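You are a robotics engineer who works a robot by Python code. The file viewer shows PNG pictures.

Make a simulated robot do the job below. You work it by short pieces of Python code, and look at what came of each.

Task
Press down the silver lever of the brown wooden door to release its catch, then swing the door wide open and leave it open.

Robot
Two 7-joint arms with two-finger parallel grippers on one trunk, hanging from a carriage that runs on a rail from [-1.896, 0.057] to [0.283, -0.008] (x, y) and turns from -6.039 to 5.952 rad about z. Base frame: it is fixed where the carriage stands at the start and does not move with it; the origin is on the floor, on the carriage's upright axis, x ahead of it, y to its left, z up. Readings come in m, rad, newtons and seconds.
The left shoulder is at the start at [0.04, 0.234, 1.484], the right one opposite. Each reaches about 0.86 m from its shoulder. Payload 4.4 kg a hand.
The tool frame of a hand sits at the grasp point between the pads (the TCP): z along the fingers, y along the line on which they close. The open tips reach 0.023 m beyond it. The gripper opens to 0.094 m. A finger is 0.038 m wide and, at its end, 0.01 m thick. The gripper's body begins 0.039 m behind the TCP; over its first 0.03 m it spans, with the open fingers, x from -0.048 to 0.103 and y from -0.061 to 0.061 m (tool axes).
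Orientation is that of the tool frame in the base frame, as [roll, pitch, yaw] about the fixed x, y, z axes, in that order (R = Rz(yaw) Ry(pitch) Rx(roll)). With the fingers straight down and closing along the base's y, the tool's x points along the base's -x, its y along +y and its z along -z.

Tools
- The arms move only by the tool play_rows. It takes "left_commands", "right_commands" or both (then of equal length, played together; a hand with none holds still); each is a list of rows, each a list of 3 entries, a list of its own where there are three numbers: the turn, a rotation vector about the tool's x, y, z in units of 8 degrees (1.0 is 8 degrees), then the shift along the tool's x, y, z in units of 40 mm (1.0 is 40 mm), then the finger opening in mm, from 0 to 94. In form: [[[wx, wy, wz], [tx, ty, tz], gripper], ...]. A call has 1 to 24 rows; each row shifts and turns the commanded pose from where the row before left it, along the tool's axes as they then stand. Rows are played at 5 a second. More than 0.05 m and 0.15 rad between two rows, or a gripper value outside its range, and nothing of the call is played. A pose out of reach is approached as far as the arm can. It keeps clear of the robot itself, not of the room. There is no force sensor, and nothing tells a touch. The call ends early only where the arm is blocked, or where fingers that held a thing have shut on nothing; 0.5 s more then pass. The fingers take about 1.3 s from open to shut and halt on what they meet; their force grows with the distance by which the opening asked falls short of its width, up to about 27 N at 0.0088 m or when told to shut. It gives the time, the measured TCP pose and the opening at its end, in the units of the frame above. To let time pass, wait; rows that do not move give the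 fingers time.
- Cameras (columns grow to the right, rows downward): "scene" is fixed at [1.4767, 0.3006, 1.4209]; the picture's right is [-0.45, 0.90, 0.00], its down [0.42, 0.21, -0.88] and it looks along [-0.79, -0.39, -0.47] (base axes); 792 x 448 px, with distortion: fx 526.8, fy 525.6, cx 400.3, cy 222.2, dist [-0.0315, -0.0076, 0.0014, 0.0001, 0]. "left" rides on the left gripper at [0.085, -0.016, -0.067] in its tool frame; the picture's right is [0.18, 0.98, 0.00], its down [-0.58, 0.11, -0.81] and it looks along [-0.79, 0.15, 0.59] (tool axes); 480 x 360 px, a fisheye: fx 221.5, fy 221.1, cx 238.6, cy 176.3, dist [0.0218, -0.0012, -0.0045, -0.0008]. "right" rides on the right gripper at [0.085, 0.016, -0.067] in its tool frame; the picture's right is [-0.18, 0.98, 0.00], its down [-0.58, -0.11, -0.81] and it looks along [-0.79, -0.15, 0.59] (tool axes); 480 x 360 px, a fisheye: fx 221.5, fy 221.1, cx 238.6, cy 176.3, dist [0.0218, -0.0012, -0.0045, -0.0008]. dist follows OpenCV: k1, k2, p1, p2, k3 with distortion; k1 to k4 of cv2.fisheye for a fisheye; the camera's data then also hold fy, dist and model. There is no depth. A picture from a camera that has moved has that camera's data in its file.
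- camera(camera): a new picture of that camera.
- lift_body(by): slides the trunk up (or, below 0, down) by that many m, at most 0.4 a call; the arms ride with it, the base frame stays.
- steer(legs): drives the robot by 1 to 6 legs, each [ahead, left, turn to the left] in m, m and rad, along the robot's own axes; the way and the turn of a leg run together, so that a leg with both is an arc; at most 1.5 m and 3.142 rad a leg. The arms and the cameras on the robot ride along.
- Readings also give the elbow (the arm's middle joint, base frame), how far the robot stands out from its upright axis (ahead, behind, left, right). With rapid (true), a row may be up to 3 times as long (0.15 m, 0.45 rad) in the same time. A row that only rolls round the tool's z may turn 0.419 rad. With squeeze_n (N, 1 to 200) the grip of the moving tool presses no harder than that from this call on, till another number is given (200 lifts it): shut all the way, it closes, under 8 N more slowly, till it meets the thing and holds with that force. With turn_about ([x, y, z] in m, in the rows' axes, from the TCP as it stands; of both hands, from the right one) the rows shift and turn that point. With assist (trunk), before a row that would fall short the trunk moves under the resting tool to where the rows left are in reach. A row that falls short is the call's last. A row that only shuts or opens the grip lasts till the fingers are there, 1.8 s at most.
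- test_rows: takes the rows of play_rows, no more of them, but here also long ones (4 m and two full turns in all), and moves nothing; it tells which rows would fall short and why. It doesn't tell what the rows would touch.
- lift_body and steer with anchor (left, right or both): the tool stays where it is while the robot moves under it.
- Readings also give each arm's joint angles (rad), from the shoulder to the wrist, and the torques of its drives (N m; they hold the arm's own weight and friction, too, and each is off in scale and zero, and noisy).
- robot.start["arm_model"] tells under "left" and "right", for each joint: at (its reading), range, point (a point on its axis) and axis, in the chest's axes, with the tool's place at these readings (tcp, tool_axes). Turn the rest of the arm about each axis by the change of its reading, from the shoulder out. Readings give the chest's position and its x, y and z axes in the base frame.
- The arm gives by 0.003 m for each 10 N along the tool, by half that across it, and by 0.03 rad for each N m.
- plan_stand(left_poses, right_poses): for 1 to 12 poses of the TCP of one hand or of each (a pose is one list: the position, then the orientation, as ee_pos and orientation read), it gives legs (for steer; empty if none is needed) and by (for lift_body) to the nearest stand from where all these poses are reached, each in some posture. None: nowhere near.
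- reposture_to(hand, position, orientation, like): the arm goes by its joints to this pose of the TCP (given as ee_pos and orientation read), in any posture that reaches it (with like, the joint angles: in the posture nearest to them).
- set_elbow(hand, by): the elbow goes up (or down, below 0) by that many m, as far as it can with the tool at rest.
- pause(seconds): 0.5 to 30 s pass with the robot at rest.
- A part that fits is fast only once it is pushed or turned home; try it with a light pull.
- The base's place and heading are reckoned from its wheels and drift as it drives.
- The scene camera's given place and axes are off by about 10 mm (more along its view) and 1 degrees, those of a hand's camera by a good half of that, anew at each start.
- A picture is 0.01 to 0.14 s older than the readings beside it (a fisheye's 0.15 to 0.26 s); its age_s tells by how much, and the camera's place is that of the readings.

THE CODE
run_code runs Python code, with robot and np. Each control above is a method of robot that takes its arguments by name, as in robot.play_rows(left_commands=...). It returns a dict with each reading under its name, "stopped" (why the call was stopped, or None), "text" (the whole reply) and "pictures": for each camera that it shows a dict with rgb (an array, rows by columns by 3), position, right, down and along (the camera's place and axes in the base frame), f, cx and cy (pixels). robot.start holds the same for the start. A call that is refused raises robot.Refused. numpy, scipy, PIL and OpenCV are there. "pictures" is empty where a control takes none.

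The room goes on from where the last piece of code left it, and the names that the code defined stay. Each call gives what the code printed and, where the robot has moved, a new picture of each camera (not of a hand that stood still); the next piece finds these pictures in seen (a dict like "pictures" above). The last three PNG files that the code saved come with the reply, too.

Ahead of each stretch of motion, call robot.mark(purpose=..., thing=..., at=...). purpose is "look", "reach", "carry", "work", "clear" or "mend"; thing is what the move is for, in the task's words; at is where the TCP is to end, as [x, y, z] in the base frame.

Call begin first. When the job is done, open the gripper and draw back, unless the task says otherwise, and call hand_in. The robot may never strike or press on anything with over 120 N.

Request:
begin()

```text
The code runs in /workdir/runs/start0.
time_s: 0.0
left_ee_pos: [0.5793, 0.2114, 1.1822]
left_orientation: [3.141, 0.0, 3.141]
left_finger_gap: 0.0941
left_joint angles: [0.73, 0.33, -0.511, 1.491, 0.627, -1.988, 0.496]
left_joint torques: [19.09, 1.14, 4.81, 6.13, 0.08, 0.2, -0.16]
left_elbow: [0.3008, 0.3425, 1.2357]
right_ee_pos: [0.4777, -0.2587, 1.0893]
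right_orientation: [-3.141, -0.001, -3.141]
right_finger_gap: 0.0939
right_joint angles: [0.288, 0.204, -0.131, 1.752, 0.257, -2.005, 0.18]
right_joint torques: [12.83, 1.65, 1.65, 7.6, -0.1, -0.08, 0.02]
right_elbow: [0.1726, -0.3064, 1.1388]
trunk travel left (down, up): [-0.621, 0.149]
robot x, y, heading: [-0.0029, -0.0009, -0.001]
stands out: [0.633, 0.094, 0.42, 0.369]
chest position: [0.001, 0.0001, 1.4845]
chest axes: [[1.0, 0.0, 0.0], [0.0, 1.0, 0.0], [0.0, 0.0, 1.0]]
at 0 s; pictures: scene, right, left
```

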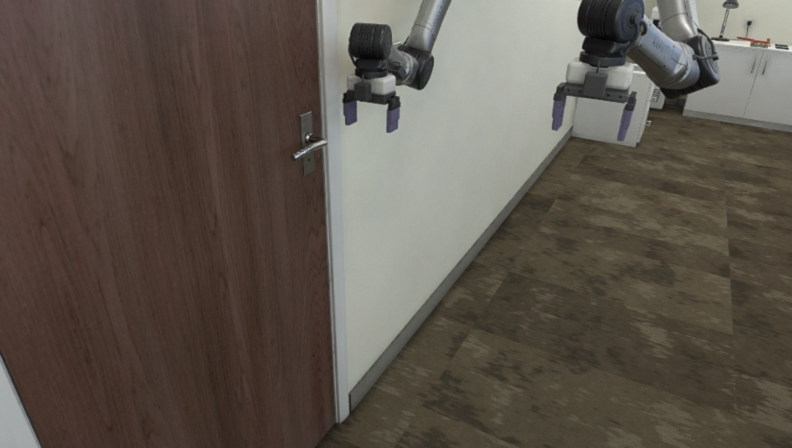

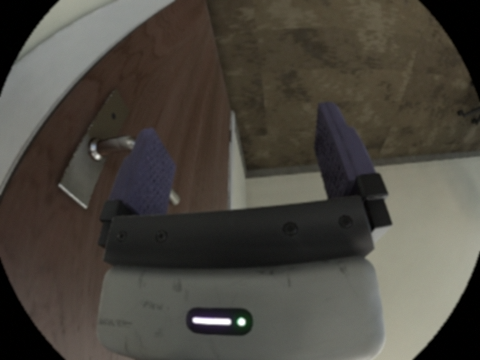

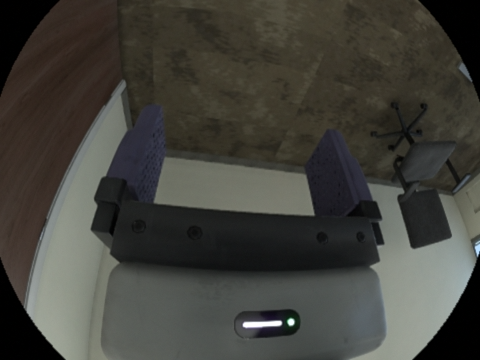

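```python
import cv2, json
from PIL import Image
S=robot.start
print(S.keys())
print(S['text'])
for k,p in S['pictures'].items():
    print(k,{a:b for a,b in p.items() if a!='rgb'})
print(S['arm_model'])
def up(p,name,box=None,s=3):
    im=Image.fromarray(p['rgb'])
    if box: im=im.crop(box)
    im=im.resize((im.width*s,im.height*s),Image.BICUBIC); im.save(name)
up(S['pictures']['scene'],'s.png',s=2)
up(S['pictures']['right'],'r.png')
up(S['pictures']['left'],'l.png')
```

```text
dict_keys(['stopped', 'text', 'time_s', 'left_ee_pos', 'left_orientation', 'left_finger_gap', 'left_joint angles', 'left_joint torques', 'left_elbow', 'right_ee_pos', 'right_orientation', 'right_finger_gap', 'right_joint angles', 'right_joint torques', 'right_elbow', 'trunk travel left (down, up)', 'robot x, y, heading', 'stands out', 'chest position', 'chest axes', 'pictures', 'arm_model'])
time_s: 0.0
left_ee_pos: [0.5793, 0.2114, 1.1822]
left_orientation: [3.141, 0.0, 3.141]
left_finger_gap: 0.0941
left_joint angles: [0.73, 0.33, -0.511, 1.491, 0.627, -1.988, 0.496]
left_joint torques: [19.09, 1.14, 4.81, 6.13, 0.08, 0.2, -0.16]
left_elbow: [0.3008, 0.3425, 1.2357]
right_ee_pos: [0.4777, -0.2587, 1.0893]
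right_orientation: [-3.141, -0.001, -3.141]
right_finger_gap: 0.0939
right_joint angles: [0.288, 0.204, -0.131, 1.752, 0.257, -2.005, 0.18]
right_joint torques: [12.83, 1.65, 1.65, 7.6, -0.1, -0.08, 0.02]
right_elbow: [0.1726, -0.3064, 1.1388]
trunk travel left (down, up): [-0.621, 0.149]
robot x, y, heading: [-0.0029, -0.0009, -0.001]
stands out: [0.633, 0.094, 0.42, 0.369]
chest position: [0.001, 0.0001, 1.4845]
chest axes: [[1.0, 0.0, 0.0], [0.0, 1.0, 0.0], [0.0, 0.0, 1.0]]
scene {'position': array([1.4767, 0.3006, 1.4209]), 'right': array([-0.4456,  0.8952,  0.    ]), 'down': array([ 0.423 ,  0.2106, -0.8813]), 'along': array([-0.789 , -0.3927, -0.4725]), 'f': 526.8, 'cx': 400.3, 'cy': 222.2, 'fy': 525.6, 'dist': array([-0.0315, -0.0076,  0.0014,  0.0001,  0.    ]), 'model': 'radial', 'age_s': 0.091}
right {'position': array([ 0.394 , -0.2427,  1.1545]), 'right': array([ 0.1849,  0.9827, -0.0018]), 'down': array([ 0.5813, -0.1079,  0.8065]), 'along': array([ 0.7924, -0.1502, -0.5913]), 'f': 221.5, 'cx': 238.6, 'cy': 176.3, 'fy': 221.1, 'dist': array([ 0.0218, -0.0012, -0.0045, -0.0008]), 'model': 'fisheye', 'age_s': 0.21}
left {'position': array([0.495 , 0.1949, 1.2482]), 'right': array([-1.851e-01,  9.827e-01, -4.000e-04]), 'down': array([0.5815, 0.1099, 0.806 ]), 'along': array([ 0.7922,  0.149 , -0.5919]), 'f': 221.5, 'cx': 238.6, 'cy': 176.3, 'fy': 221.1, 'dist': array([ 0.0218, -0.0012, -0.0045, -0.0008]), 'model': 'fisheye', 'age_s': 0.201}
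{'left': {'at': [0.72972, 0.32969, -0.51103, 1.49034, 0.62727, -1.9881, 0.4962], 'range': [[-1.15192, 2.96706], [-0.40143, 2.56563], [-2.56563, 2.56563], [0.03491, 2.51327], [-2.86234, 2.86234], [-2.00713, 2.00713], [-3.00197, 3.00197]], 'point': [[0.04, 0.1614, 0.0], [0.04, 0.2344, 0.0], [0.1109, 0.2707, -0.0792], [0.2999, 0.3411, -0.2496], [0.4014, 0.3071, -0.2305], [0.5793, 0.2107, -0.1408], [0.5793, 0.2107, -0.1958]], 'axis': [[0.0, -1.0, 0.0], [0.7453, 0.0, 0.6667], [-0.6308, -0.3238, 0.7052], [-0.1763, -0.8253, -0.5366], [-0.8039, 0.4352, -0.4053], [-0.4761, -0.8794, 0.0], [-0.0001, 0.0, 1.0]], 'slides': [False, False, False, False, False, False, False], 'tcp': [0.5793, 0.2107, -0.3028], 'tool_axes': [[-1.0, 0.0, -0.0001], [0.0, 1.0, 0.0], [0.0001, 0.0, -1.0]]}, 'right': {'at': [0.28763, 0.2042, -0.13125, 1.75231, 0.25604, -2.00521, 0.18012], 'range': [[-1.15192, 2.96706], [-0.40143, 2.56563], [-2.56563, 2.56563], [0.03491, 2.51327], [-2.86234, 2.86234], [-2.00713, 2.00713], [-3.00197, 3.00197]], 'point': [[0.04, -0.1614, 0.0], [0.04, -0.2343, 0.0], [0.0712, -0.2571, -0.1055], [0.174, -0.3063, -0.3437], [0.2809, -0.2948, -0.3272], [0.4784, -0.2588, -0.2341], [0.4784, -0.2588, -0.2891]], 'axis': [[0.0, -1.0, 0.0], [-0.9589, 0.0, -0.2836], [0.2777, -0.2027, -0.939], [0.0686, -0.9708, 0.2299], [0.8924, 0.1627, 0.421], [0.1793, -0.9838, 0.0002], [0.0001, -0.0001, -1.0]], 'slides': [False, False, False, False, False, False, False], 'tcp': [0.4784, -0.2588, -0.3961], 'tool_axes': [[-1.0, -0.0001, -0.0001], [-0.0001, 1.0, -0.0001], [0.0001, -0.0001, -1.0]]}}
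at 0 s; pictures: s.png, r.png, l.png
```

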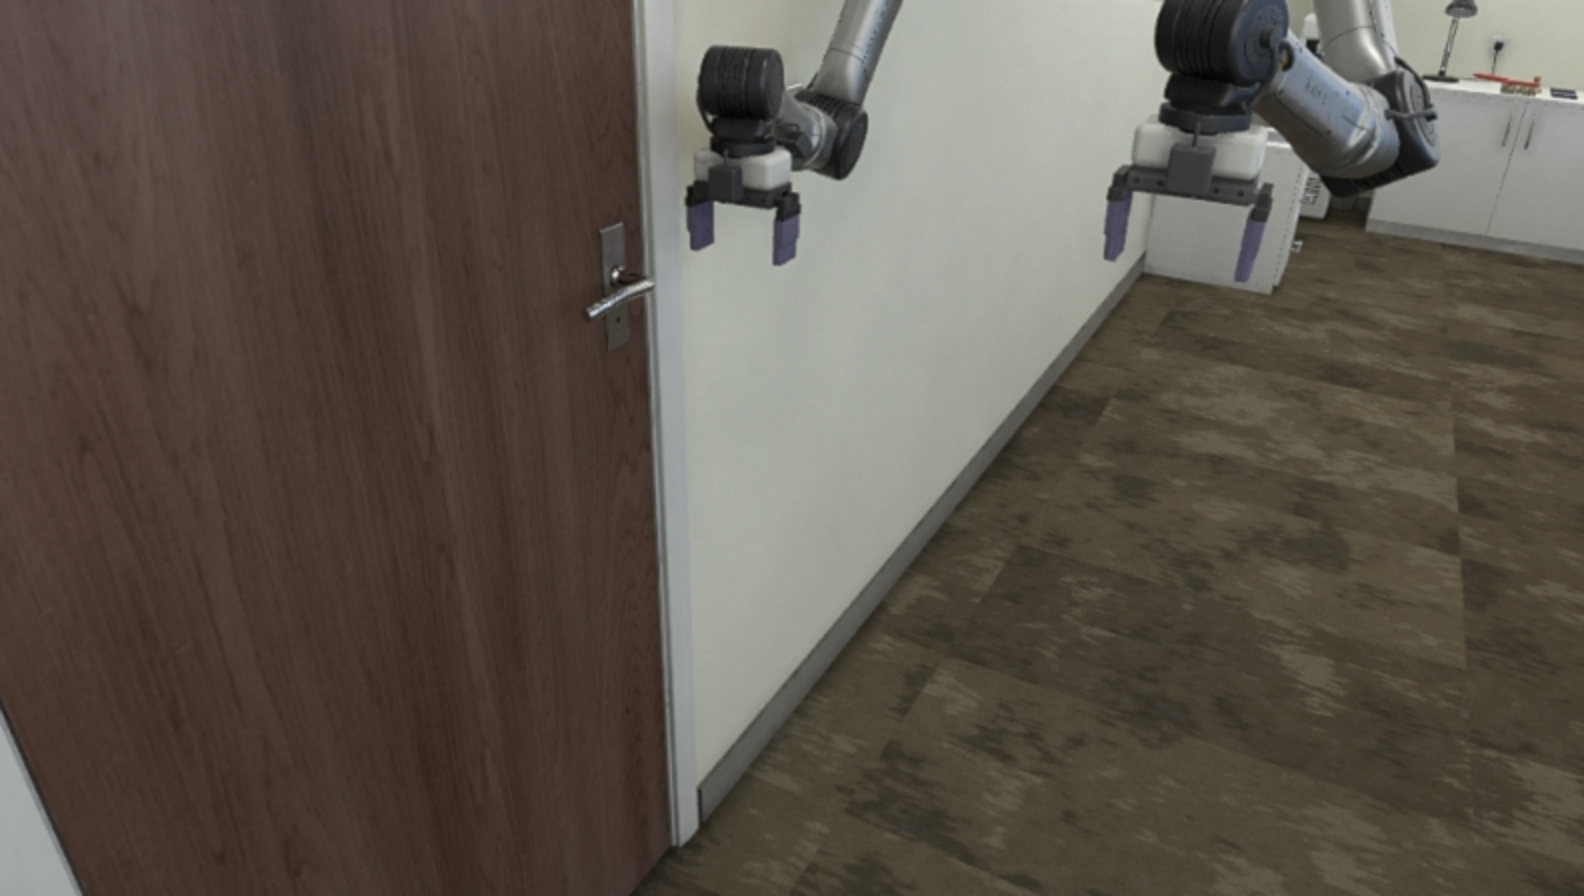

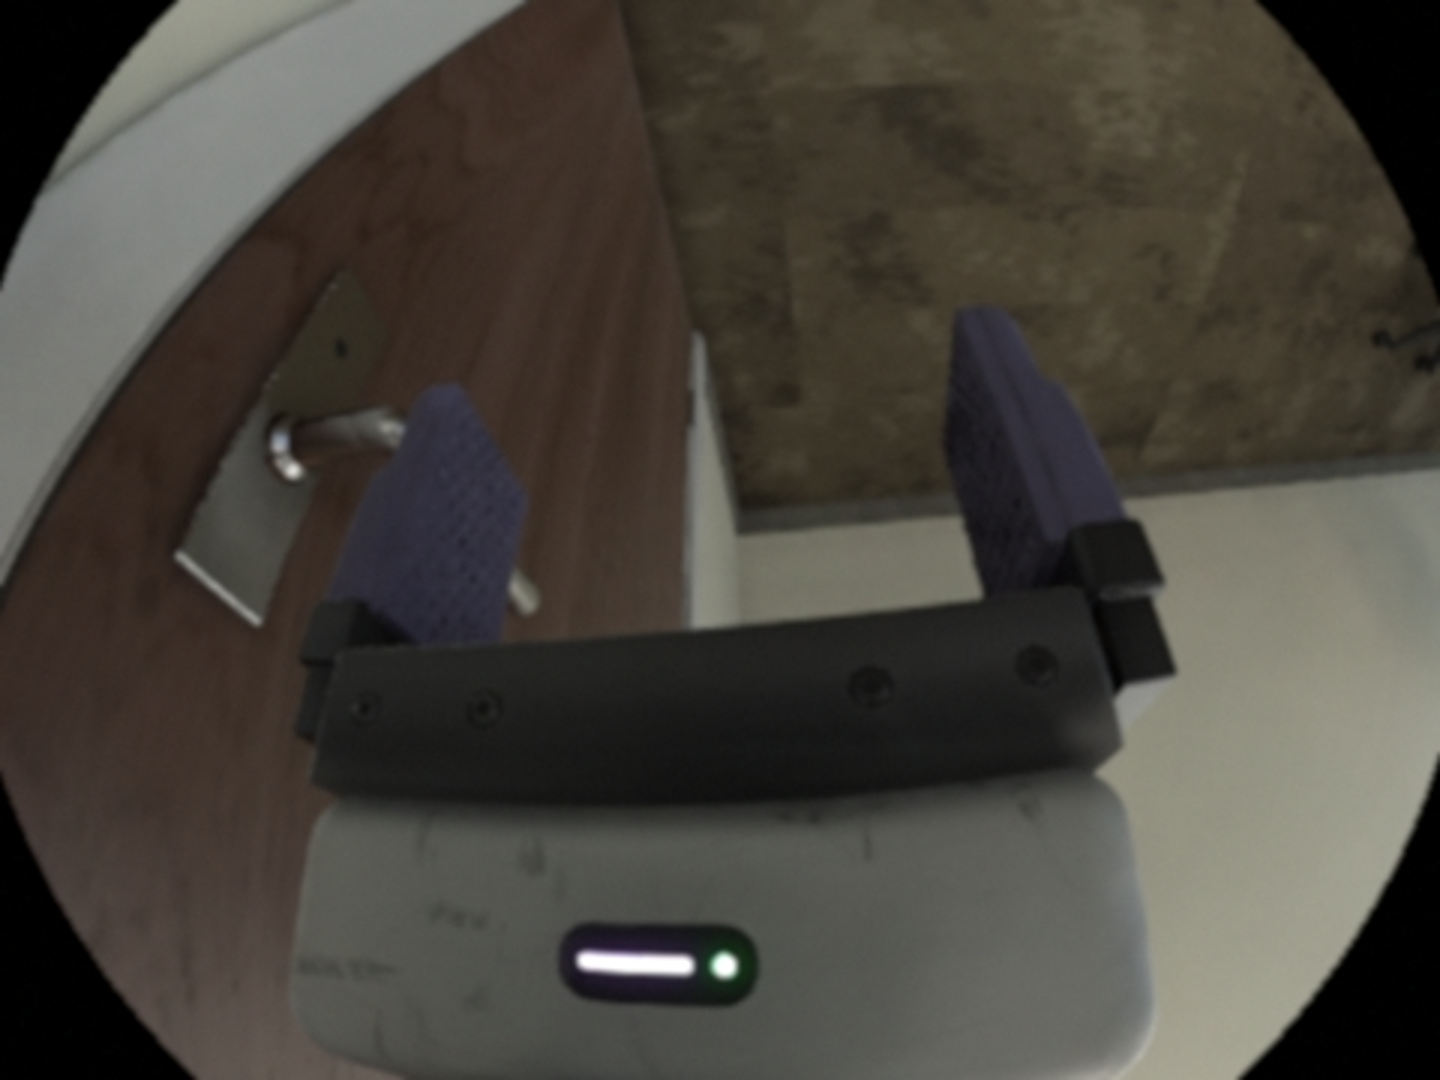

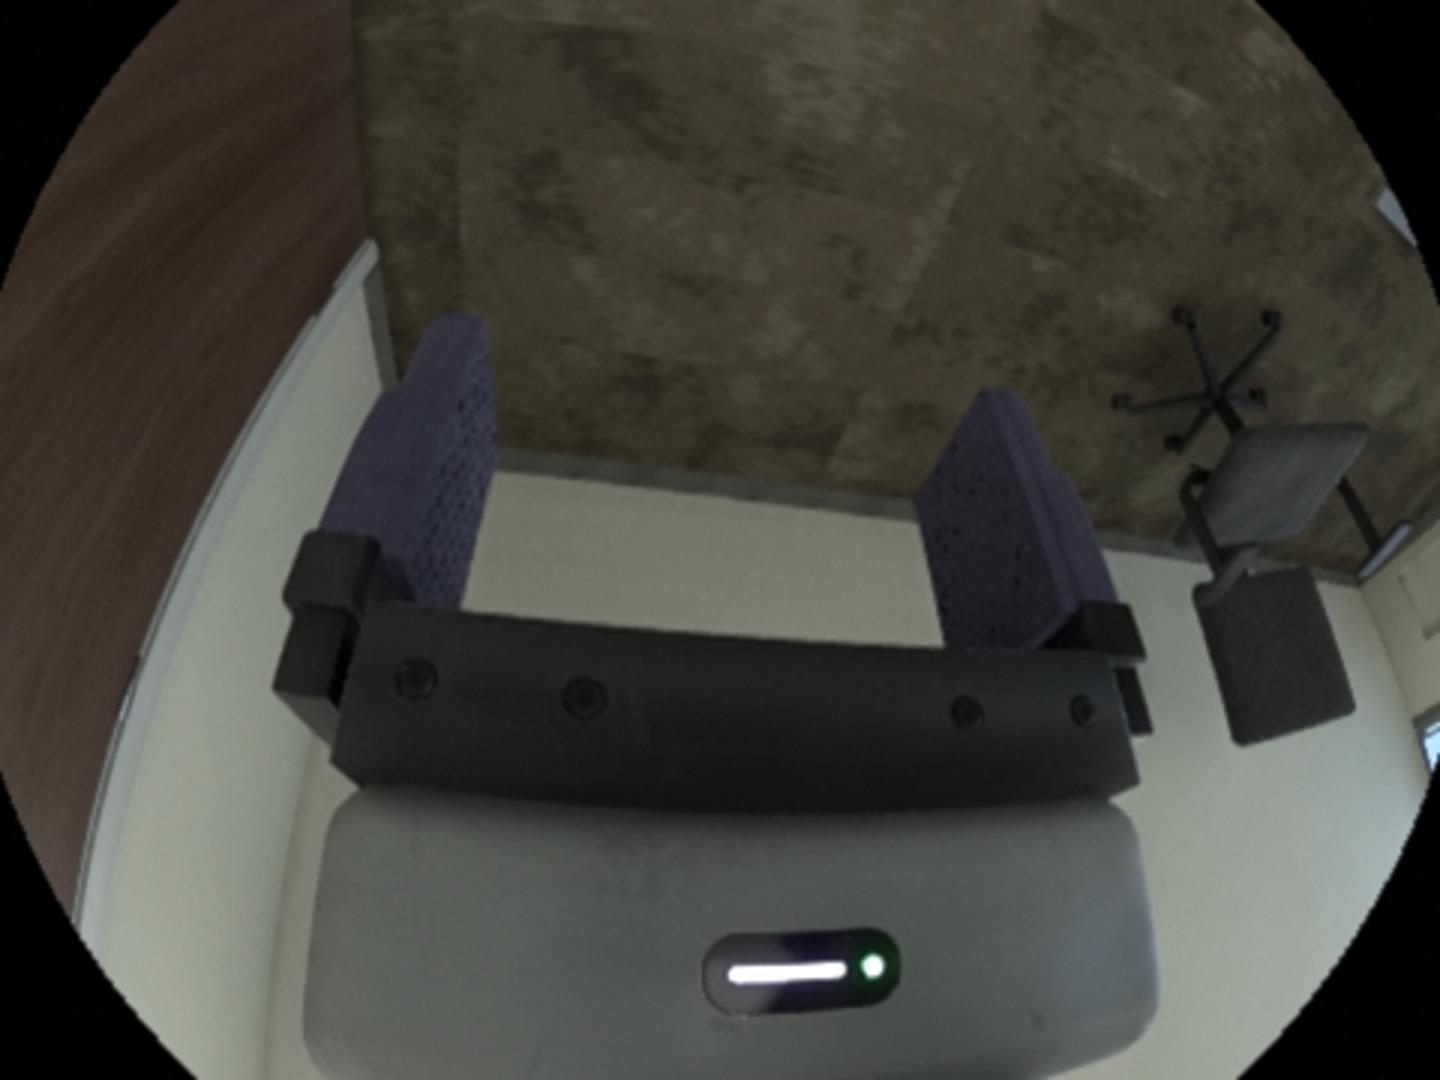

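```python
from scipy.spatial.transform import Rotation as Rot
def Kof(p): return np.array([[p['f'],0,p['cx']],[0,p['fy'],p['cy']],[0,0,1.]])
def Rof(p): return np.stack([p['right'],p['down'],p['along']],1)
def ray(p,u,v):
    pt=np.array([[[u,v]]],float)
    if p['model']=='fisheye':
        x=(u-p['cx'])/p['f'];y=(v-p['cy'])/p['fy'];td=np.hypot(x,y);t=td;k=p['dist']
        for i in range(30): t=td/(1+k[0]*t**2+k[1]*t**4+k[2]*t**6+k[3]*t**8)
        d=np.array([np.sin(t)*x/td,np.sin(t)*y/td,np.cos(t)])
    else:
        q=cv2.undistortPoints(pt,Kof(p),p['dist'])[0,0]; d=np.array([q[0],q[1],1.])
    d=Rof(p)@d
    return np.array(p['position']),d/np.linalg.norm(d)
def proj(p,X):
    c=Rof(p).T@(np.array(X)-p['position'])
    if p['model']=='fisheye':
        r=np.hypot(c[0],c[1]);t=np.arctan2(r,c[2]);k=p['dist'];td=t*(1+k[0]*t**2+k[1]*t**4+k[2]*t**6+k[3]*t**8)
        return np.array([p['cx']+p['f']*td*c[0]/r,p['cy']+p['fy']*td*c[1]/r])
    return cv2.projectPoints(c.reshape(1,1,3),np.zeros(3),np.zeros(3),Kof(p),p['dist'])[0].ravel()
def tri(rs):
    A=np.zeros((3,3));b=np.zeros(3)
    for o,d in rs:
        M=np.eye(3)-np.outer(d,d);A+=M;b+=M@o
    X=np.linalg.solve(A,b)
    return X.round(4),[round(float(np.linalg.norm(np.cross(X-o,d))),4) for o,d in rs]
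def onpl(r,ax,val):
    o,d=r;return (o+d*(val-o[ax])/d[ax]).round(4)
def avg(cam,n=4):
    ps=[robot.camera(camera=cam)['pictures'][cam] for i in range(n)]
    p=dict(ps[-1]);p['rgb']=np.mean([q['rgb'] for q in ps],0).astype(np.uint8);return p
P0={k:avg(k,3) for k in ['scene','right','left']}
def grid(p,name,box,s=8,step=10,gain=1.0):
    im=cv2.resize(np.clip(p['rgb'][box[1]:box[3],box[0]:box[2]]*gain,0,255).astype(np.uint8),None,fx=s,fy=s,interpolation=cv2.INTER_CUBIC)
    for u in range((box[0]//step+1)*step,box[2],step):
        x=int((u-box[0]+.5)*s);cv2.putText(im,str(u),(x-12,12),0,.4,(255,255,0),1)
        for v in range((box[1]//step+1)*step,box[3],step):
            y=int((v-box[1]+.5)*s);cv2.circle(im,(x,y),1,(0,255,255),-1)
    for v in range((box[1]//step+1)*step,box[3],step):
        y=int((v-box[1]+.5)*s);cv2.putText(im,str(v),(0,y+4),0,.4,(255,255,0),1)
    Image.fromarray(im).save(name)
grid(P0['scene'],'s.png',(280,80,410,190),s=9,gain=1.3)
grid(P0['right'],'r.png',(40,80,260,230),s=6,gain=1.6)
grid(P0['left'],'l.png',(0,60,180,330),s=4,gain=1.6)
```

```text
at 0 s; pictures: s.png, r.png, l.png
```

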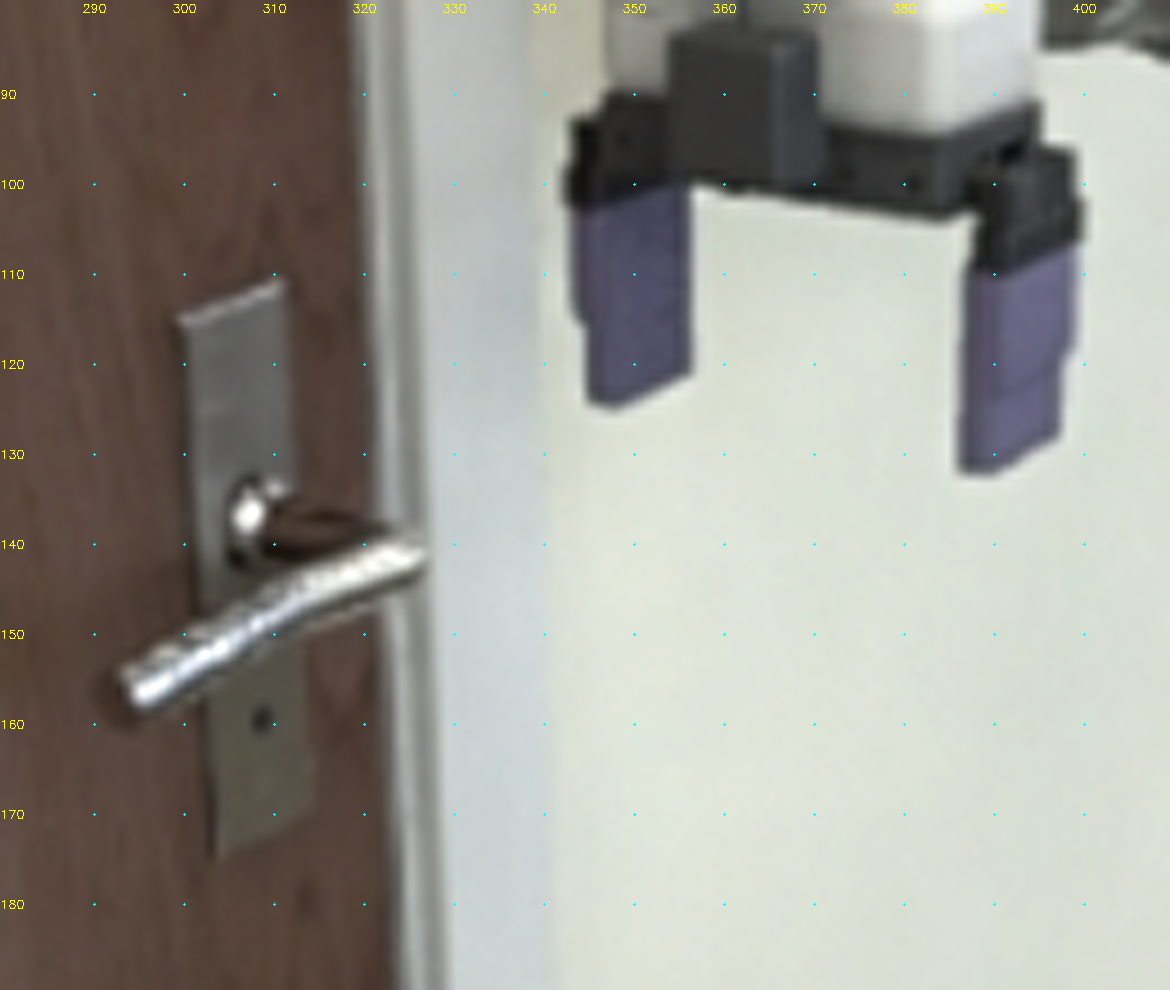

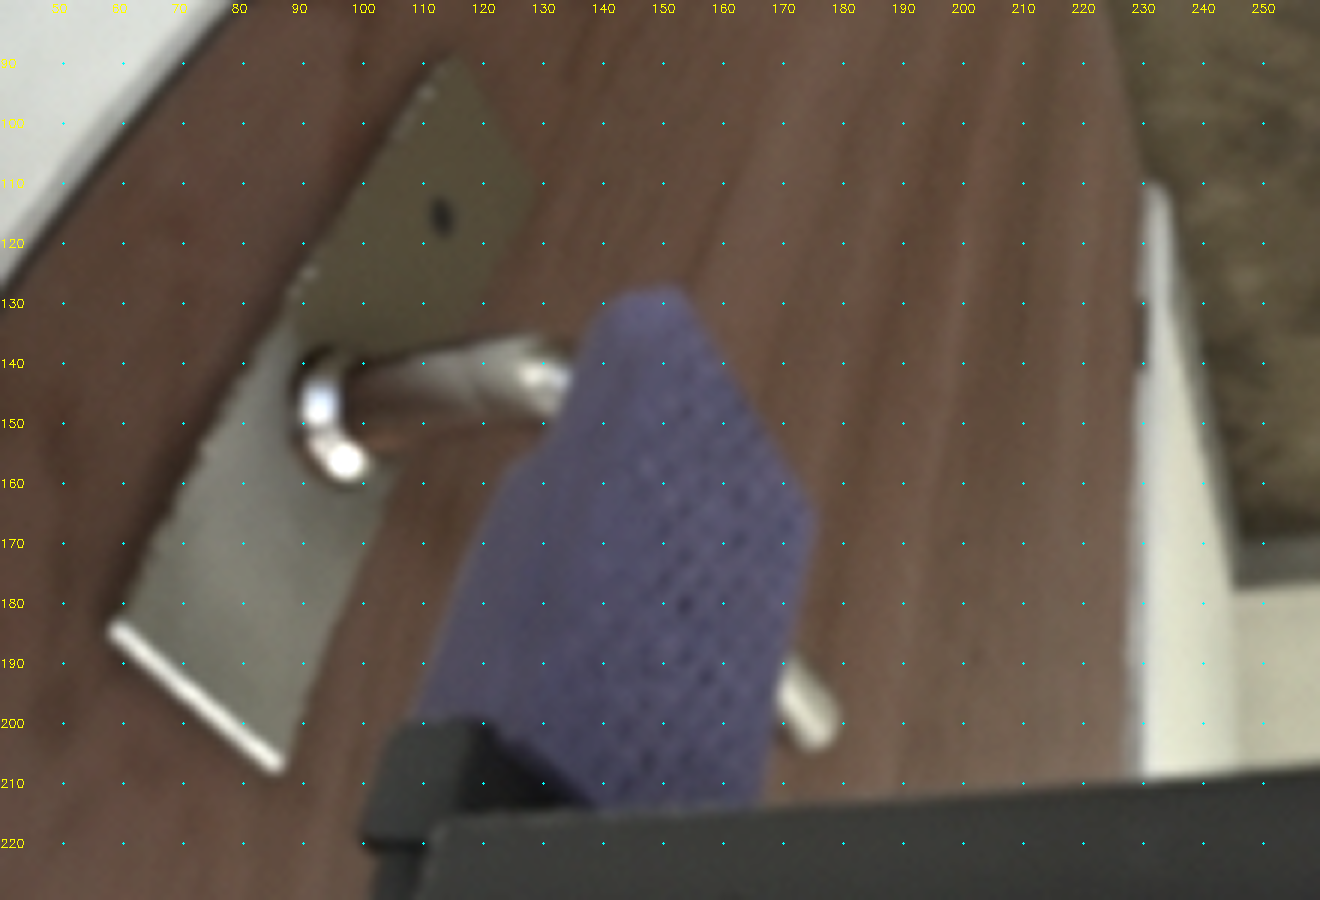

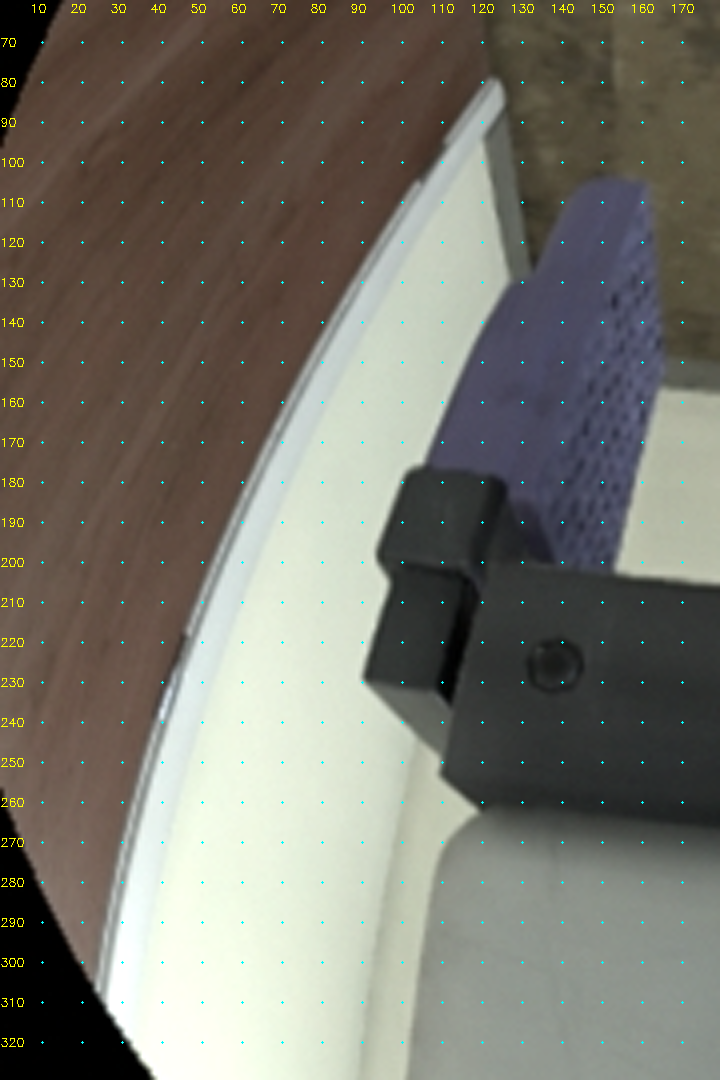

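```python
sc,rc,lc=P0['scene'],P0['right'],P0['left']
for h in ['right','left']:
    t=np.array(S[h+'_ee_pos'])
    for dx,dy in [(0.019,-0.047),(-0.019,-0.047),(0.019,0.047),(-0.019,0.057)]:
        print(h,dx,dy,proj(sc,t+[dx,dy,-0.023]).round(1),proj(P0[h],t+[dx,dy,-0.023]).round(1))
pairs={'key':((308.6,159.5),(113,115.7)),'tl':((299.7,115.5),(87,207)),'tr':((311.3,111),(60,183.5)),'bl':((303.5,175.3),(129,110)),'br':((314.3,169.5),(116,88)),'tip':((295,156.5),(176,201.5)),'rose':((308,138),(98,148))}
for k,(a,b) in pairs.items(): print(k,tri([ray(sc,*a),ray(rc,*b)]))
print('hingefloor',onpl(ray(rc,231,110),2,0),onpl(ray(lc,122,79),2,0),tri([ray(rc,231,110),ray(lc,122,79)]))
print('lowhinge',tri([ray(rc,229.5,135),ray(lc,107.5,100)]))
for uv in [(337,423),(351,411),(571,137),(460,276),(318,447),(636,147),(685,116),(791,131)]: print(uv,onpl(ray(sc,*uv),2,0))
for uv in [(207,0),(220,60),(246,170),(320,166),(470,151)]: print('r',uv,onpl(ray(rc,*uv),2,0))
for uv in [(118,0),(166,150),(300,165),(405,133),(374,134),(394,106),(460,68)]: print('l',uv,onpl(ray(lc,*uv),2,0))
grid(sc,'s.png',(530,60,660,160),s=8,gain=1.3)
grid(sc,'s2.png',(280,360,400,448),s=8,gain=1.5)
```

```text
right 0.019 -0.047 [353. 120.] [174.1 169.3]
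right -0.019 -0.047 [361.5 115.6] [147.6 127.5]
right 0.019 0.047 [390.2 125.8] [319.9 152.1]
right -0.019 0.057 [402.1 121.6] [344.7  99.6]
left 0.019 -0.047 [562.7 120.3] [158.7 151.9]
left -0.019 -0.047 [567.1 114.5] [153.2 101. ]
left 0.019 0.047 [622.2 128.6] [303.4 169.3]
left -0.019 0.057 [631.1 123. ] [344.3 131.3]
key (array([ 0.5116, -0.4247,  0.9544]), [0.0023, 0.0023])
tl (array([ 0.5326, -0.4246,  1.0697]), [0.0012, 0.0012])
tr (array([ 0.4907, -0.4221,  1.0697]), [0.001, 0.001])
bl (array([ 0.5315, -0.4273,  0.9192]), [0.0039, 0.0039])
br (array([ 0.4916, -0.4244,  0.9208]), [0.0028, 0.0028])
tip (array([ 0.6278, -0.3734,  1.0118]), [0.0012, 0.0012])
rose (array([ 0.5124, -0.4208,  1.0095]), [0.0022, 0.0022])
hingefloor [ 1.2273 -0.451   0.    ] [ 1.2437 -0.4448  0.    ] (array([ 1.2583, -0.4592, -0.0341]), [0.0053, 0.0053])
lowhinge (array([ 1.2718, -0.4653,  0.1961]), [0.0061, 0.0061])
(337, 423) [ 0.472  -0.4358  0.    ]
(351, 411) [ 0.407  -0.4205  0.    ]
(571, 137) [-2.8579 -0.2854  0.    ]
(460, 276) [-0.5338 -0.3803  0.    ]
(318, 447) [ 0.5802 -0.4385  0.    ]
(636, 147) [-2.8503  0.2203  0.    ]
(685, 116) [-3.9741  0.5626  0.    ]
(791, 131) [-3.9415  1.4214  0.    ]
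r (207, 0) [ 0.5327 -0.4222  0.    ]
r (220, 60) [ 0.8738 -0.4376  0.    ]
r (246, 170) [ 1.8636 -0.4574  0.    ]
r (320, 166) [1.9213 0.1824 0.    ]
r (470, 151) [1.9423 2.1137 0.    ]
l (118, 0) [ 0.712  -0.4234  0.    ]
l (166, 150) [ 1.9091 -0.1652  0.    ]
l (300, 165) [1.8905 1.0265 0.    ]
l (405, 133) [1.2514 1.8411 0.    ]
l (374, 134) [1.3609 1.5186 0.    ]
l (394, 106) [1.0474 1.5114 0.    ]
l (460, 68) [0.4655 1.9201 0.    ]
at 0 s; pictures: s.png, s2.png
```

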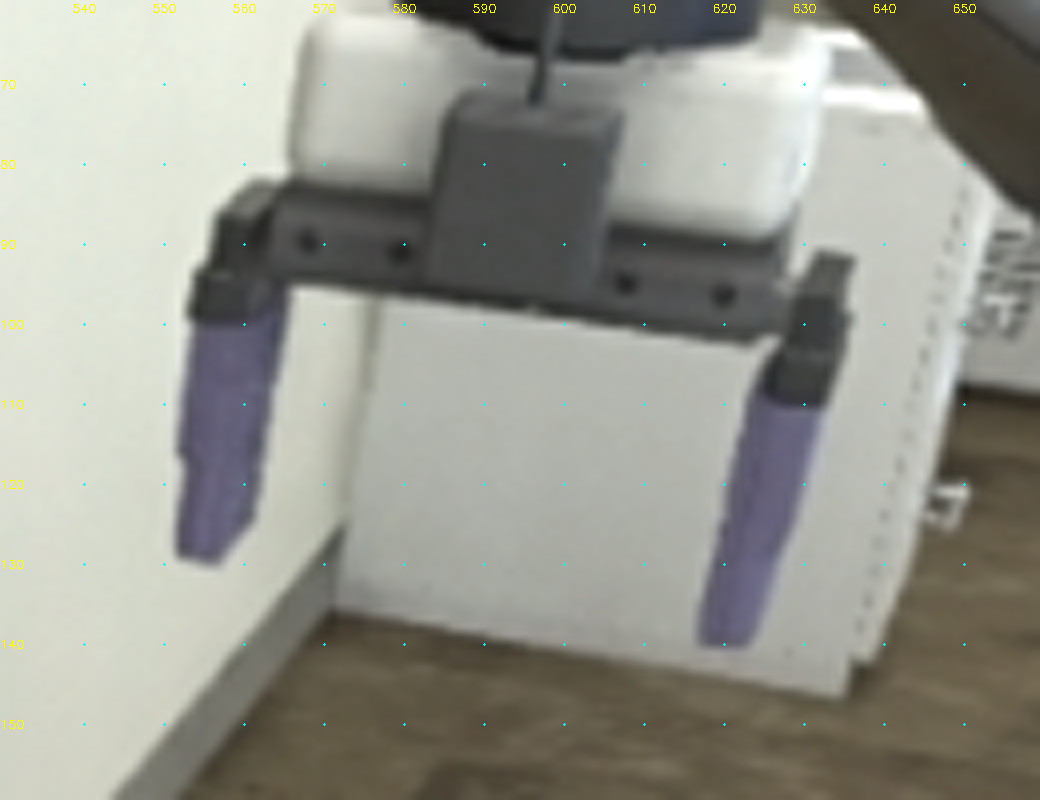

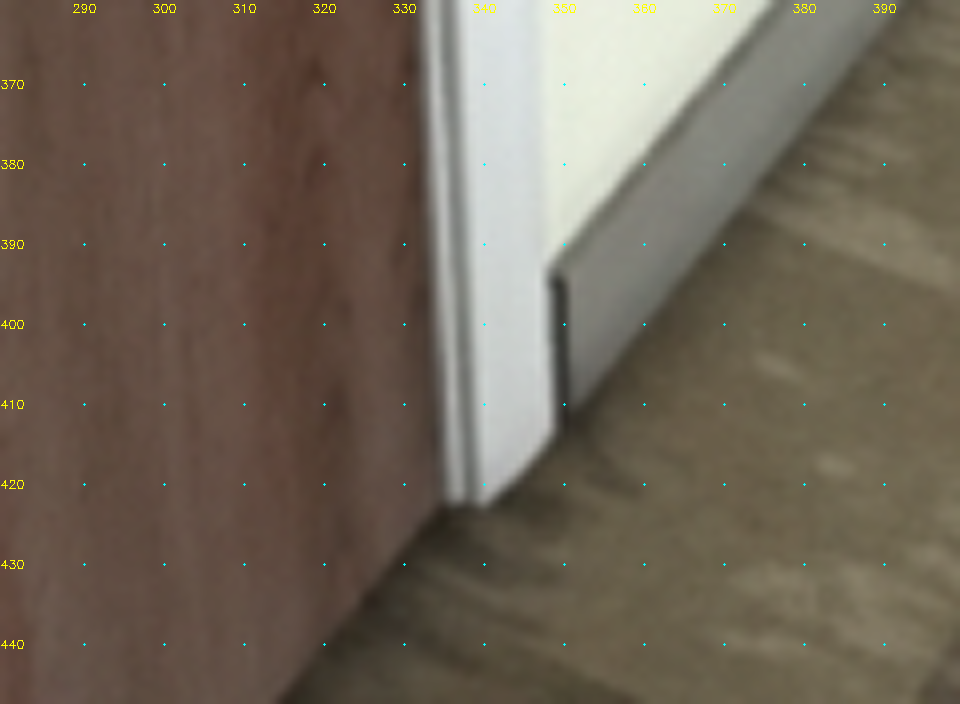

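```python
from scipy.optimize import least_squares
def adj(p,x):
    q=dict(p);R=Rof(p)@Rot.from_rotvec(x[:3]).as_matrix()
    q['position']=p['position']+Rof(p)@x[3:6];q['right'],q['down'],q['along']=R.T;return q
tR=np.array(S['right_ee_pos']);tL=np.array(S['left_ee_pos'])
fing=[(tR+[.019,-.047,-.023],(349,124.7)),(tR+[-.019,-.047,-.023],(356.7,121)),(tR+[.019,.047,-.023],(386,132)),(tR+[-.019,.057,-.023],(397.3,128)),
(tL+[.019,-.047,-.023],(556.7,130)),(tL+[-.019,-.047,-.023],(561.5,124)),(tL+[.019,.047,-.023],(616.5,139.8))]
def D(g,a,n,z):
    c,s=np.cos(g[3]),np.sin(g[3]);return np.array([g[0]+a*c-n*s,g[1]+a*s+n*c,g[2]+z])
def lineres(p,uv,X,d):
    o,r=ray(p,*uv);nn=np.cross(X-o,d);nn/=np.linalg.norm(nn);return r@nn*p['f']
def res(x):
    s_,r_,l_=adj(sc,x[:6]),adj(rc,x[6:12]),adj(lc,x[12:18]);g=x[18:]
    w,zt,zb,zk,Lt,nt,ah,ae,zh,ns=g[4:14]
    out=list(x[:3]/.012)+list(x[3:6]/[.008,.008,.015])+list(x[6:9]/.007)+list(x[9:12]/.004)+list(x[12:15]/.007)+list(x[15:18]/.004)
    for X,uv in fing: out+=list((proj(s_,X)-uv)/.8)
    for X,uv in [(tR+[.019,-.047,-.023],(175.5,165)),(tR+[-.019,-.047,-.023],(152.5,127)),(tR+[.019,.047,-.023],(314,146)),(tR+[-.019,.047,-.023],(319,103))]: out+=list((proj(r_,X)-uv)/6)
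    M={'key':(0,.004,zk),'tl':(w,.004,zt),'tr':(-w,.004,zt),'bl':(w,.004,zb),'br':(-w,.004,zb),'tip':(Lt,nt,0),'rose':(0,.009,0)}
    for k,(a,b) in pairs.items():
        X=D(g,*M[k]);out+=list((proj(s_,X)-a)/.8)+list((proj(r_,X)-b)/1.2)
    Z=np.array([0,0,1.]);U=D(g,1,0,0)-D(g,0,0,0)
    for uv in [(318.7,80),(323.5,190),(332.5,370),(335,421)]: out.append(lineres(s_,uv,D(g,ae,0,0),Z))
    for uv in [(77,80),(40,127),(174,0),(0,194)]: out.append(lineres(r_,uv,D(g,ae,0,0),Z)/1.5)
    for uv in [(0,351),(40,447)]: out.append(lineres(s_,uv,D(g,ah,0.005,0),Z)/3)
    for uv in [(107.5,100),(43,228),(24,305)]: out.append(lineres(l_,uv,D(g,ah,0.005,0),Z))
    for uv in [(229.5,135),(228,205)]: out.append(lineres(r_,uv,D(g,ah,0.005,0),Z))
    X=D(g,ah,.005,zh);out+=list(proj(r_,X)-(229.5,135))+list(proj(l_,X)-(107.5,100))
    X=D(g,ah,.005,-g[2]);out+=list((proj(r_,X)-(231,110))/1.5)+list((proj(l_,X)-(122,79))/1.5)
    out+=list((proj(s_,D(g,ae,0,-g[2]))-(335,422.5))/1.5)
    for uv in [(351,412),(571,136),(392,360)]: out.append(lineres(s_,uv,D(g,0,ns,-g[2]),U)/1.5)
    out.append((ns-.012)/.01);out.append((g[3]+.0298)/.01)
    return np.array(out)
x0=np.r_[np.zeros(18),.512,-.428,1.01,-.03,.02,.06,-.09,-.055,.115,.055,.74,-.06,-.8,.012]
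sol=least_squares(res,x0);X=sol.x
print(X[:18].reshape(3,6).round(4));print(X[18:].round(4));print(np.sqrt(np.diag(np.linalg.inv(sol.jac.T@sol.jac)))[18:].round(4));print(sol.fun.round(1))
g=X[18:];print('hinge',D(g,g[10],.005,0),'tip',D(g,g[8],g[9],0))
sc2=adj(sc,X[:6])
for uv in [(324.5,141),(320,142.7),(315,145),(310,147.8),(305,150.8),(300,153.6),(295,156.5)]: print(uv,onpl(ray(sc2,*uv),2,g[2]))
print(onpl(ray(adj(rc,X[6:12]),131,143),2,g[2]))
```

```text
[[ 0.0083  0.0144 -0.0194 -0.0024 -0.0027 -0.0021]
 [-0.0002  0.0095 -0.0016 -0.0008  0.0033 -0.0068]
 [ 0.0018 -0.0043  0.0091 -0.0012 -0.0022 -0.0019]]
[ 0.5053 -0.42    1.02   -0.0332  0.0201  0.058  -0.0885 -0.0549  0.1126
  0.0571  0.7224 -0.0638 -0.7759  0.0172]
[0.0018 0.0016 0.0014 0.0047 0.0007 0.0012 0.0015 0.0017 0.0021 0.0016
 0.0042 0.0011 0.0085 0.0049]
[ 0.7  1.2 -1.6 -0.3 -0.3 -0.1 -0.   1.4 -0.2 -0.2  0.8 -1.7  0.3 -0.6
  1.3 -0.3 -0.6 -0.5 -0.6  0.2  0.6 -0.6 -0.5 -0.8  0.3 -0.6  0.6  0.2
  0.1  0.4 -0.8 -0.2  0.1 -0.1 -0.1 -0.5  0.2  0.4  0.2 -0.6 -0.6  0.
 -0.1 -0.1  0.4  0.3 -0.4  0.1 -0.8  0.8 -0.6  0.3  0.4 -0.1  0.1  0.9
 -0.6  0.4 -0.1 -0.7 -0.3 -0.3  0.3 -0.4  0.7  0.1  0.   0.2 -0.4 -0.6
 -0.3 -0.3  0.4 -0.2 -0.2  0.4  0.6  0.1 -0.  -0.5 -0.5  0.6  0.   0.6
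  0.2  0.1 -0.1  0.  -0.3  0.5 -0.1  0.3  0.4 -0.4  0.   0.   0.5 -0.3]
hinge [ 1.22750551 -0.43900362  1.0199756 ] tip [ 0.61970059 -0.36674313  1.0199756 ]
(324.5, 141) [ 0.5045 -0.367   1.02  ]
(320, 142.7) [ 0.5196 -0.3693  1.02  ]
(315, 145) [ 0.5384 -0.3703  1.02  ]
(310, 147.8) [ 0.5594 -0.3693  1.02  ]
(305, 150.8) [ 0.5809 -0.3676  1.02  ]
(300, 153.6) [ 0.6008 -0.3666  1.02  ]
(295, 156.5) [ 0.6205 -0.3654  1.02  ]
[ 0.5084 -0.3684  1.02  ]
at 0 s; pictures: none, as the robot has not moved
```

```python
AM=S['arm_model']
def Rz(a): return Rot.from_rotvec([0,0,a]).as_matrix()
def fk(q,h='right'):
    m=AM[h];R=np.eye(3);t=np.zeros(3);pts=[];axs=[]
    for i in range(7):
        p=np.array(m['point'][i]);a=np.array(m['axis'][i]);a=a/np.linalg.norm(a)
        pts.append(R@p+t);axs.append(R@a)
        Ri=Rot.from_rotvec(a*(q[i]-m['at'][i])).as_matrix()
        t=t+R@(p-Ri@p);R=R@Ri
    return R@np.array(m['tcp'])+t,R@np.array(m['tool_axes']).T,np.array(pts),np.array(axs)
rng=np.array(AM['right']['range'])
def ik(q,p,R,st):
    c=np.array([st[0],-0.0298*st[0],st[2]]);B=Rz(st[1]);p=B.T@(p-c);R=B.T@R;q=np.array(q,float)
    for it in range(40):
        t,Rt,pts,axs=fk(q)
        e=np.r_[p-t,.3*Rot.from_matrix(R@Rt.T).as_rotvec()]
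        if np.linalg.norm(e)<3e-4:break
        J=np.r_[np.cross(axs,t-pts).T,.3*axs.T]
        dq=J.T@np.linalg.solve(J@J.T+1e-4*np.eye(6),e)
        q=np.clip(q+dq*min(1,.2/np.abs(dq).max()),rng[:,0],rng[:,1])
    return q,np.linalg.norm(e),(B@pts.T).T+c
G=np.array([.5053,-.420,1.02,-.031]);HG=D(G,.7224,.005,0);HG[2]=0
U0=Rz(G[3])[:,0];N0=Rz(G[3])[:,1];PIV=D(G,0,0,0)
def swing(p,R,th):
    M=Rz(-th);return HG+M@(p-HG),M@R
def grasp(beta,psi,al=0,th=0,a=.08,n=.054,back=0):
    R=Rz(G[3])@Rot.from_rotvec([-(np.pi/2-beta),0,0]).as_matrix()@np.diag([-1.,1,-1])@Rot.from_rotvec([0,-psi,0]).as_matrix()
    p=D(G,a,n,0)-back*R[:,2]
    M=Rot.from_rotvec(N0*al).as_matrix();p=PIV+M@(p-PIV);R=M@R
    return swing(p,R,th)
def doorco(p,th):
    v=Rz(th)@(p-HG);return np.array([-v@U0,v@N0+.005,p[2]])
def ddoor(p,th):
    r,n,_=doorco(p,th);return np.hypot(max(r-.786,0,-r),max(n,0,-.042-n))
def clear(pts,th):
    seg=lambda a,b:[a+(b-a)*s for s in np.linspace(0,1,15)]
    L=seg(pts[1],pts[3])+seg(pts[3],pts[4])+seg(pts[4],pts[5])
    return min(ddoor(p,th) for p in L),min((p-PIV)@N0 for p in L)
def interp(A,B,n):
    rv=Rot.from_matrix(B[1]@A[1].T).as_rotvec()
    return [(A[0]+(B[0]-A[0])*s,Rot.from_rotvec(rv*s).as_matrix()@A[1]) for s in np.arange(1,n+1)/n]
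d2r=np.pi/180
T0=(tR,Rot.from_euler('xyz',S['right_orientation']).as_matrix())
def sim(st,beta,psi,verbose=False):
    q=np.array(S['right_joint angles']);s0=np.array([0,0,1.4845]);out=[]
    for s in np.linspace(0,1,6): q,e,pts=ik(q,*T0,s0+(np.array(st)-s0)*s)
    out.append(('stand',e,q,pts,0));cur=T0
    for nm,al,th in [('grasp',0,0),('press',45,0),('p4',45,4),('p10',0,10),('p15',0,15),('p20',0,20),('p25',0,25)]:
        T=grasp(beta*d2r,psi*d2r,al*d2r,th*d2r)
        for P in interp(cur,T,5): q,e,pts=ik(q,*P,st)
        cur=T;out.append((nm,e,q,pts,th*d2r))
    print(st,beta,psi)
    for nm,e,q,pts,th in out: print('  ',nm,round(e,3),q.round(2),'elb',pts[3].round(2),np.round(clear(pts,th),3))
print(grasp(0,.2))
sim([0,.7,1.4845],30,10);sim([0,1.0,1.4845],30,10);sim([0.05,1.0,1.4845],15,10);sim([0,0,1.2],20,10)
```

```text
(array([ 0.58693529, -0.36850555,  1.02      ]), array([[-9.85753456e-01,  6.88228032e-18,  1.68196680e-01],
       [-1.68196680e-01,  2.21937921e-16, -9.85753456e-01],
       [-4.41134531e-17, -1.00000000e+00, -2.17618496e-16]]))
[0, 0.7, 1.4845] 30 10
   stand 0.0 [-0.45  0.34  0.71  2.15  0.58 -1.93  0.34] elb [ 0.18 -0.35  1.16] [0.138 0.062]
   grasp 0.0 [-0.32  0.67  0.16  1.54 -0.26 -1.77  0.5 ] elb [ 0.29 -0.37  1.2 ] [0.097 0.039]
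   press 0.0 [-0.11  0.69 -0.03  1.17 -0.01 -1.92 -0.04] elb [ 0.34 -0.34  1.19] [0.102 0.079]
   p4 0.002 [ 0.    0.64 -0.05  1.13 -0.03 -2.01 -0.  ] elb [ 0.35 -0.3   1.18] [0.083 0.113]
   p10 0.0 [ 0.01  0.54  0.04  1.4  -0.39 -2.    0.52] elb [ 0.33 -0.28  1.16] [0.054 0.135]
   p15 0.001 [ 0.19  0.37  0.14  1.25 -0.63 -2.01  0.45] elb [ 0.35 -0.2   1.15] [0.062 0.216]
   p20 0.0 [ 0.38  0.29  0.18  1.03 -0.74 -2.01  0.51] elb [ 0.38 -0.13  1.16] [0.055 0.256]
   p25 0.0 [ 0.62  0.26  0.18  0.67 -0.76 -1.97  0.67] elb [ 0.43 -0.08  1.21] [0.041 0.256]
[0, 1.0, 1.4845] 30 10
   stand 0.0 [-0.71  0.14  1.07  2.17  0.7  -1.82  0.28] elb [ 0.16 -0.33  1.2 ] [0.143 0.082]
   grasp 0.0 [-0.66  0.47  0.61  1.6  -0.26 -1.67  0.49] elb [ 0.28 -0.35  1.21] [0.116 0.068]
   press 0.0 [-0.52  0.6   0.43  1.25  0.03 -1.86 -0.03] elb [ 0.34 -0.32  1.21] [0.113 0.097]
   p4 0.0 [-0.41  0.59  0.4   1.24  0.02 -1.97  0.  ] elb [ 0.35 -0.29  1.19] [0.09  0.124]
   p10 0.0 [-0.38  0.51  0.46  1.53 -0.29 -1.98  0.56] elb [ 0.33 -0.28  1.18] [0.054 0.138]
   p15 0.001 [-0.13  0.4   0.54  1.43 -0.56 -2.01  0.44] elb [ 0.34 -0.19  1.14] [0.063 0.22 ]
   p20 0.0 [ 0.09  0.33  0.6   1.27 -0.76 -2.01  0.41] elb [ 0.37 -0.12  1.14] [0.067 0.296]
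   p25 0.0 [ 0.3   0.34  0.62  1.04 -0.86 -2.01  0.49] elb [ 0.41 -0.06  1.16] [0.058 0.318]
[0.05, 1.0, 1.4845] 15 10
   stand 0.0 [-0.82  0.04  1.03  2.27  0.71 -1.75  0.31] elb [ 0.16 -0.34  1.22] [0.141 0.072]
   grasp 0.0 [-0.71  0.44  0.47  1.62 -0.47 -1.83  0.57] elb [ 0.31 -0.35  1.21] [0.108 0.062]
   press 0.0 [-0.62  0.53  0.32  1.4  -0.18 -1.9   0.02] elb [ 0.35 -0.34  1.21] [0.105 0.078]
   p4 0.004 [-0.51  0.5   0.31  1.39 -0.21 -2.01  0.  ] elb [ 0.36 -0.31  1.19] [0.084 0.108]
   p10 0.0 [-0.33  0.3   0.53  1.55 -0.78 -2.01  0.36] elb [ 0.33 -0.24  1.14] [0.087 0.177]
   p15 0.0 [-0.11  0.21  0.62  1.44 -1.   -2.01  0.28] elb [ 0.34 -0.16  1.12] [0.093 0.256]
   p20 0.0 [ 0.1   0.17  0.7   1.29 -1.17 -2.01  0.28] elb [ 0.37 -0.09  1.12] [0.093 0.318]
   p25 0.0 [ 0.32  0.17  0.79  1.07 -1.31 -2.01  0.36] elb [ 0.41 -0.03  1.14] [0.087 0.318]
[0, 0, 1.2] 20 10
   stand 0.0 [ 1.19  0.84 -0.91  1.97  1.47 -2.01  1.02] elb [ 0.3  -0.5   1.12] [ 0.052 -0.082]
   grasp 0.0 [ 1.68  0.62 -2.11  1.58  0.81 -2.01  0.84] elb [ 0.36 -0.43  1.22] [ 0.036 -0.014]
   press 0.0 [ 1.64  0.51 -2.24  1.41  1.15 -2.01  0.26] elb [ 0.38 -0.39  1.2 ] [0.05  0.022]
   p4 0.0 [ 1.66  0.36 -2.3   1.31  1.33 -2.01  0.32] elb [ 0.4  -0.35  1.21] [0.037 0.071]
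   p10 0.0 [ 1.74  0.24 -2.29  1.28  1.26 -2.01  1.  ] elb [ 0.41 -0.3   1.24] [0.012 0.118]
   p15 0.0 [ 1.71  0.04 -2.37  1.02  1.42 -2.01  0.96] elb [ 0.41 -0.23  1.23] [0.017 0.171]
   p20 0.001 [ 1.61 -0.2  -2.56  0.56  1.6  -2.01  0.78] elb [ 0.4  -0.14  1.19] [0.04  0.171]
   p25 0.048 [ 1.54 -0.31 -2.53  0.33  1.59 -2.01  0.7 ] elb [ 0.38 -0.08  1.14] [0.048 0.171]
at 0 s; pictures: none, as the robot has not moved
```

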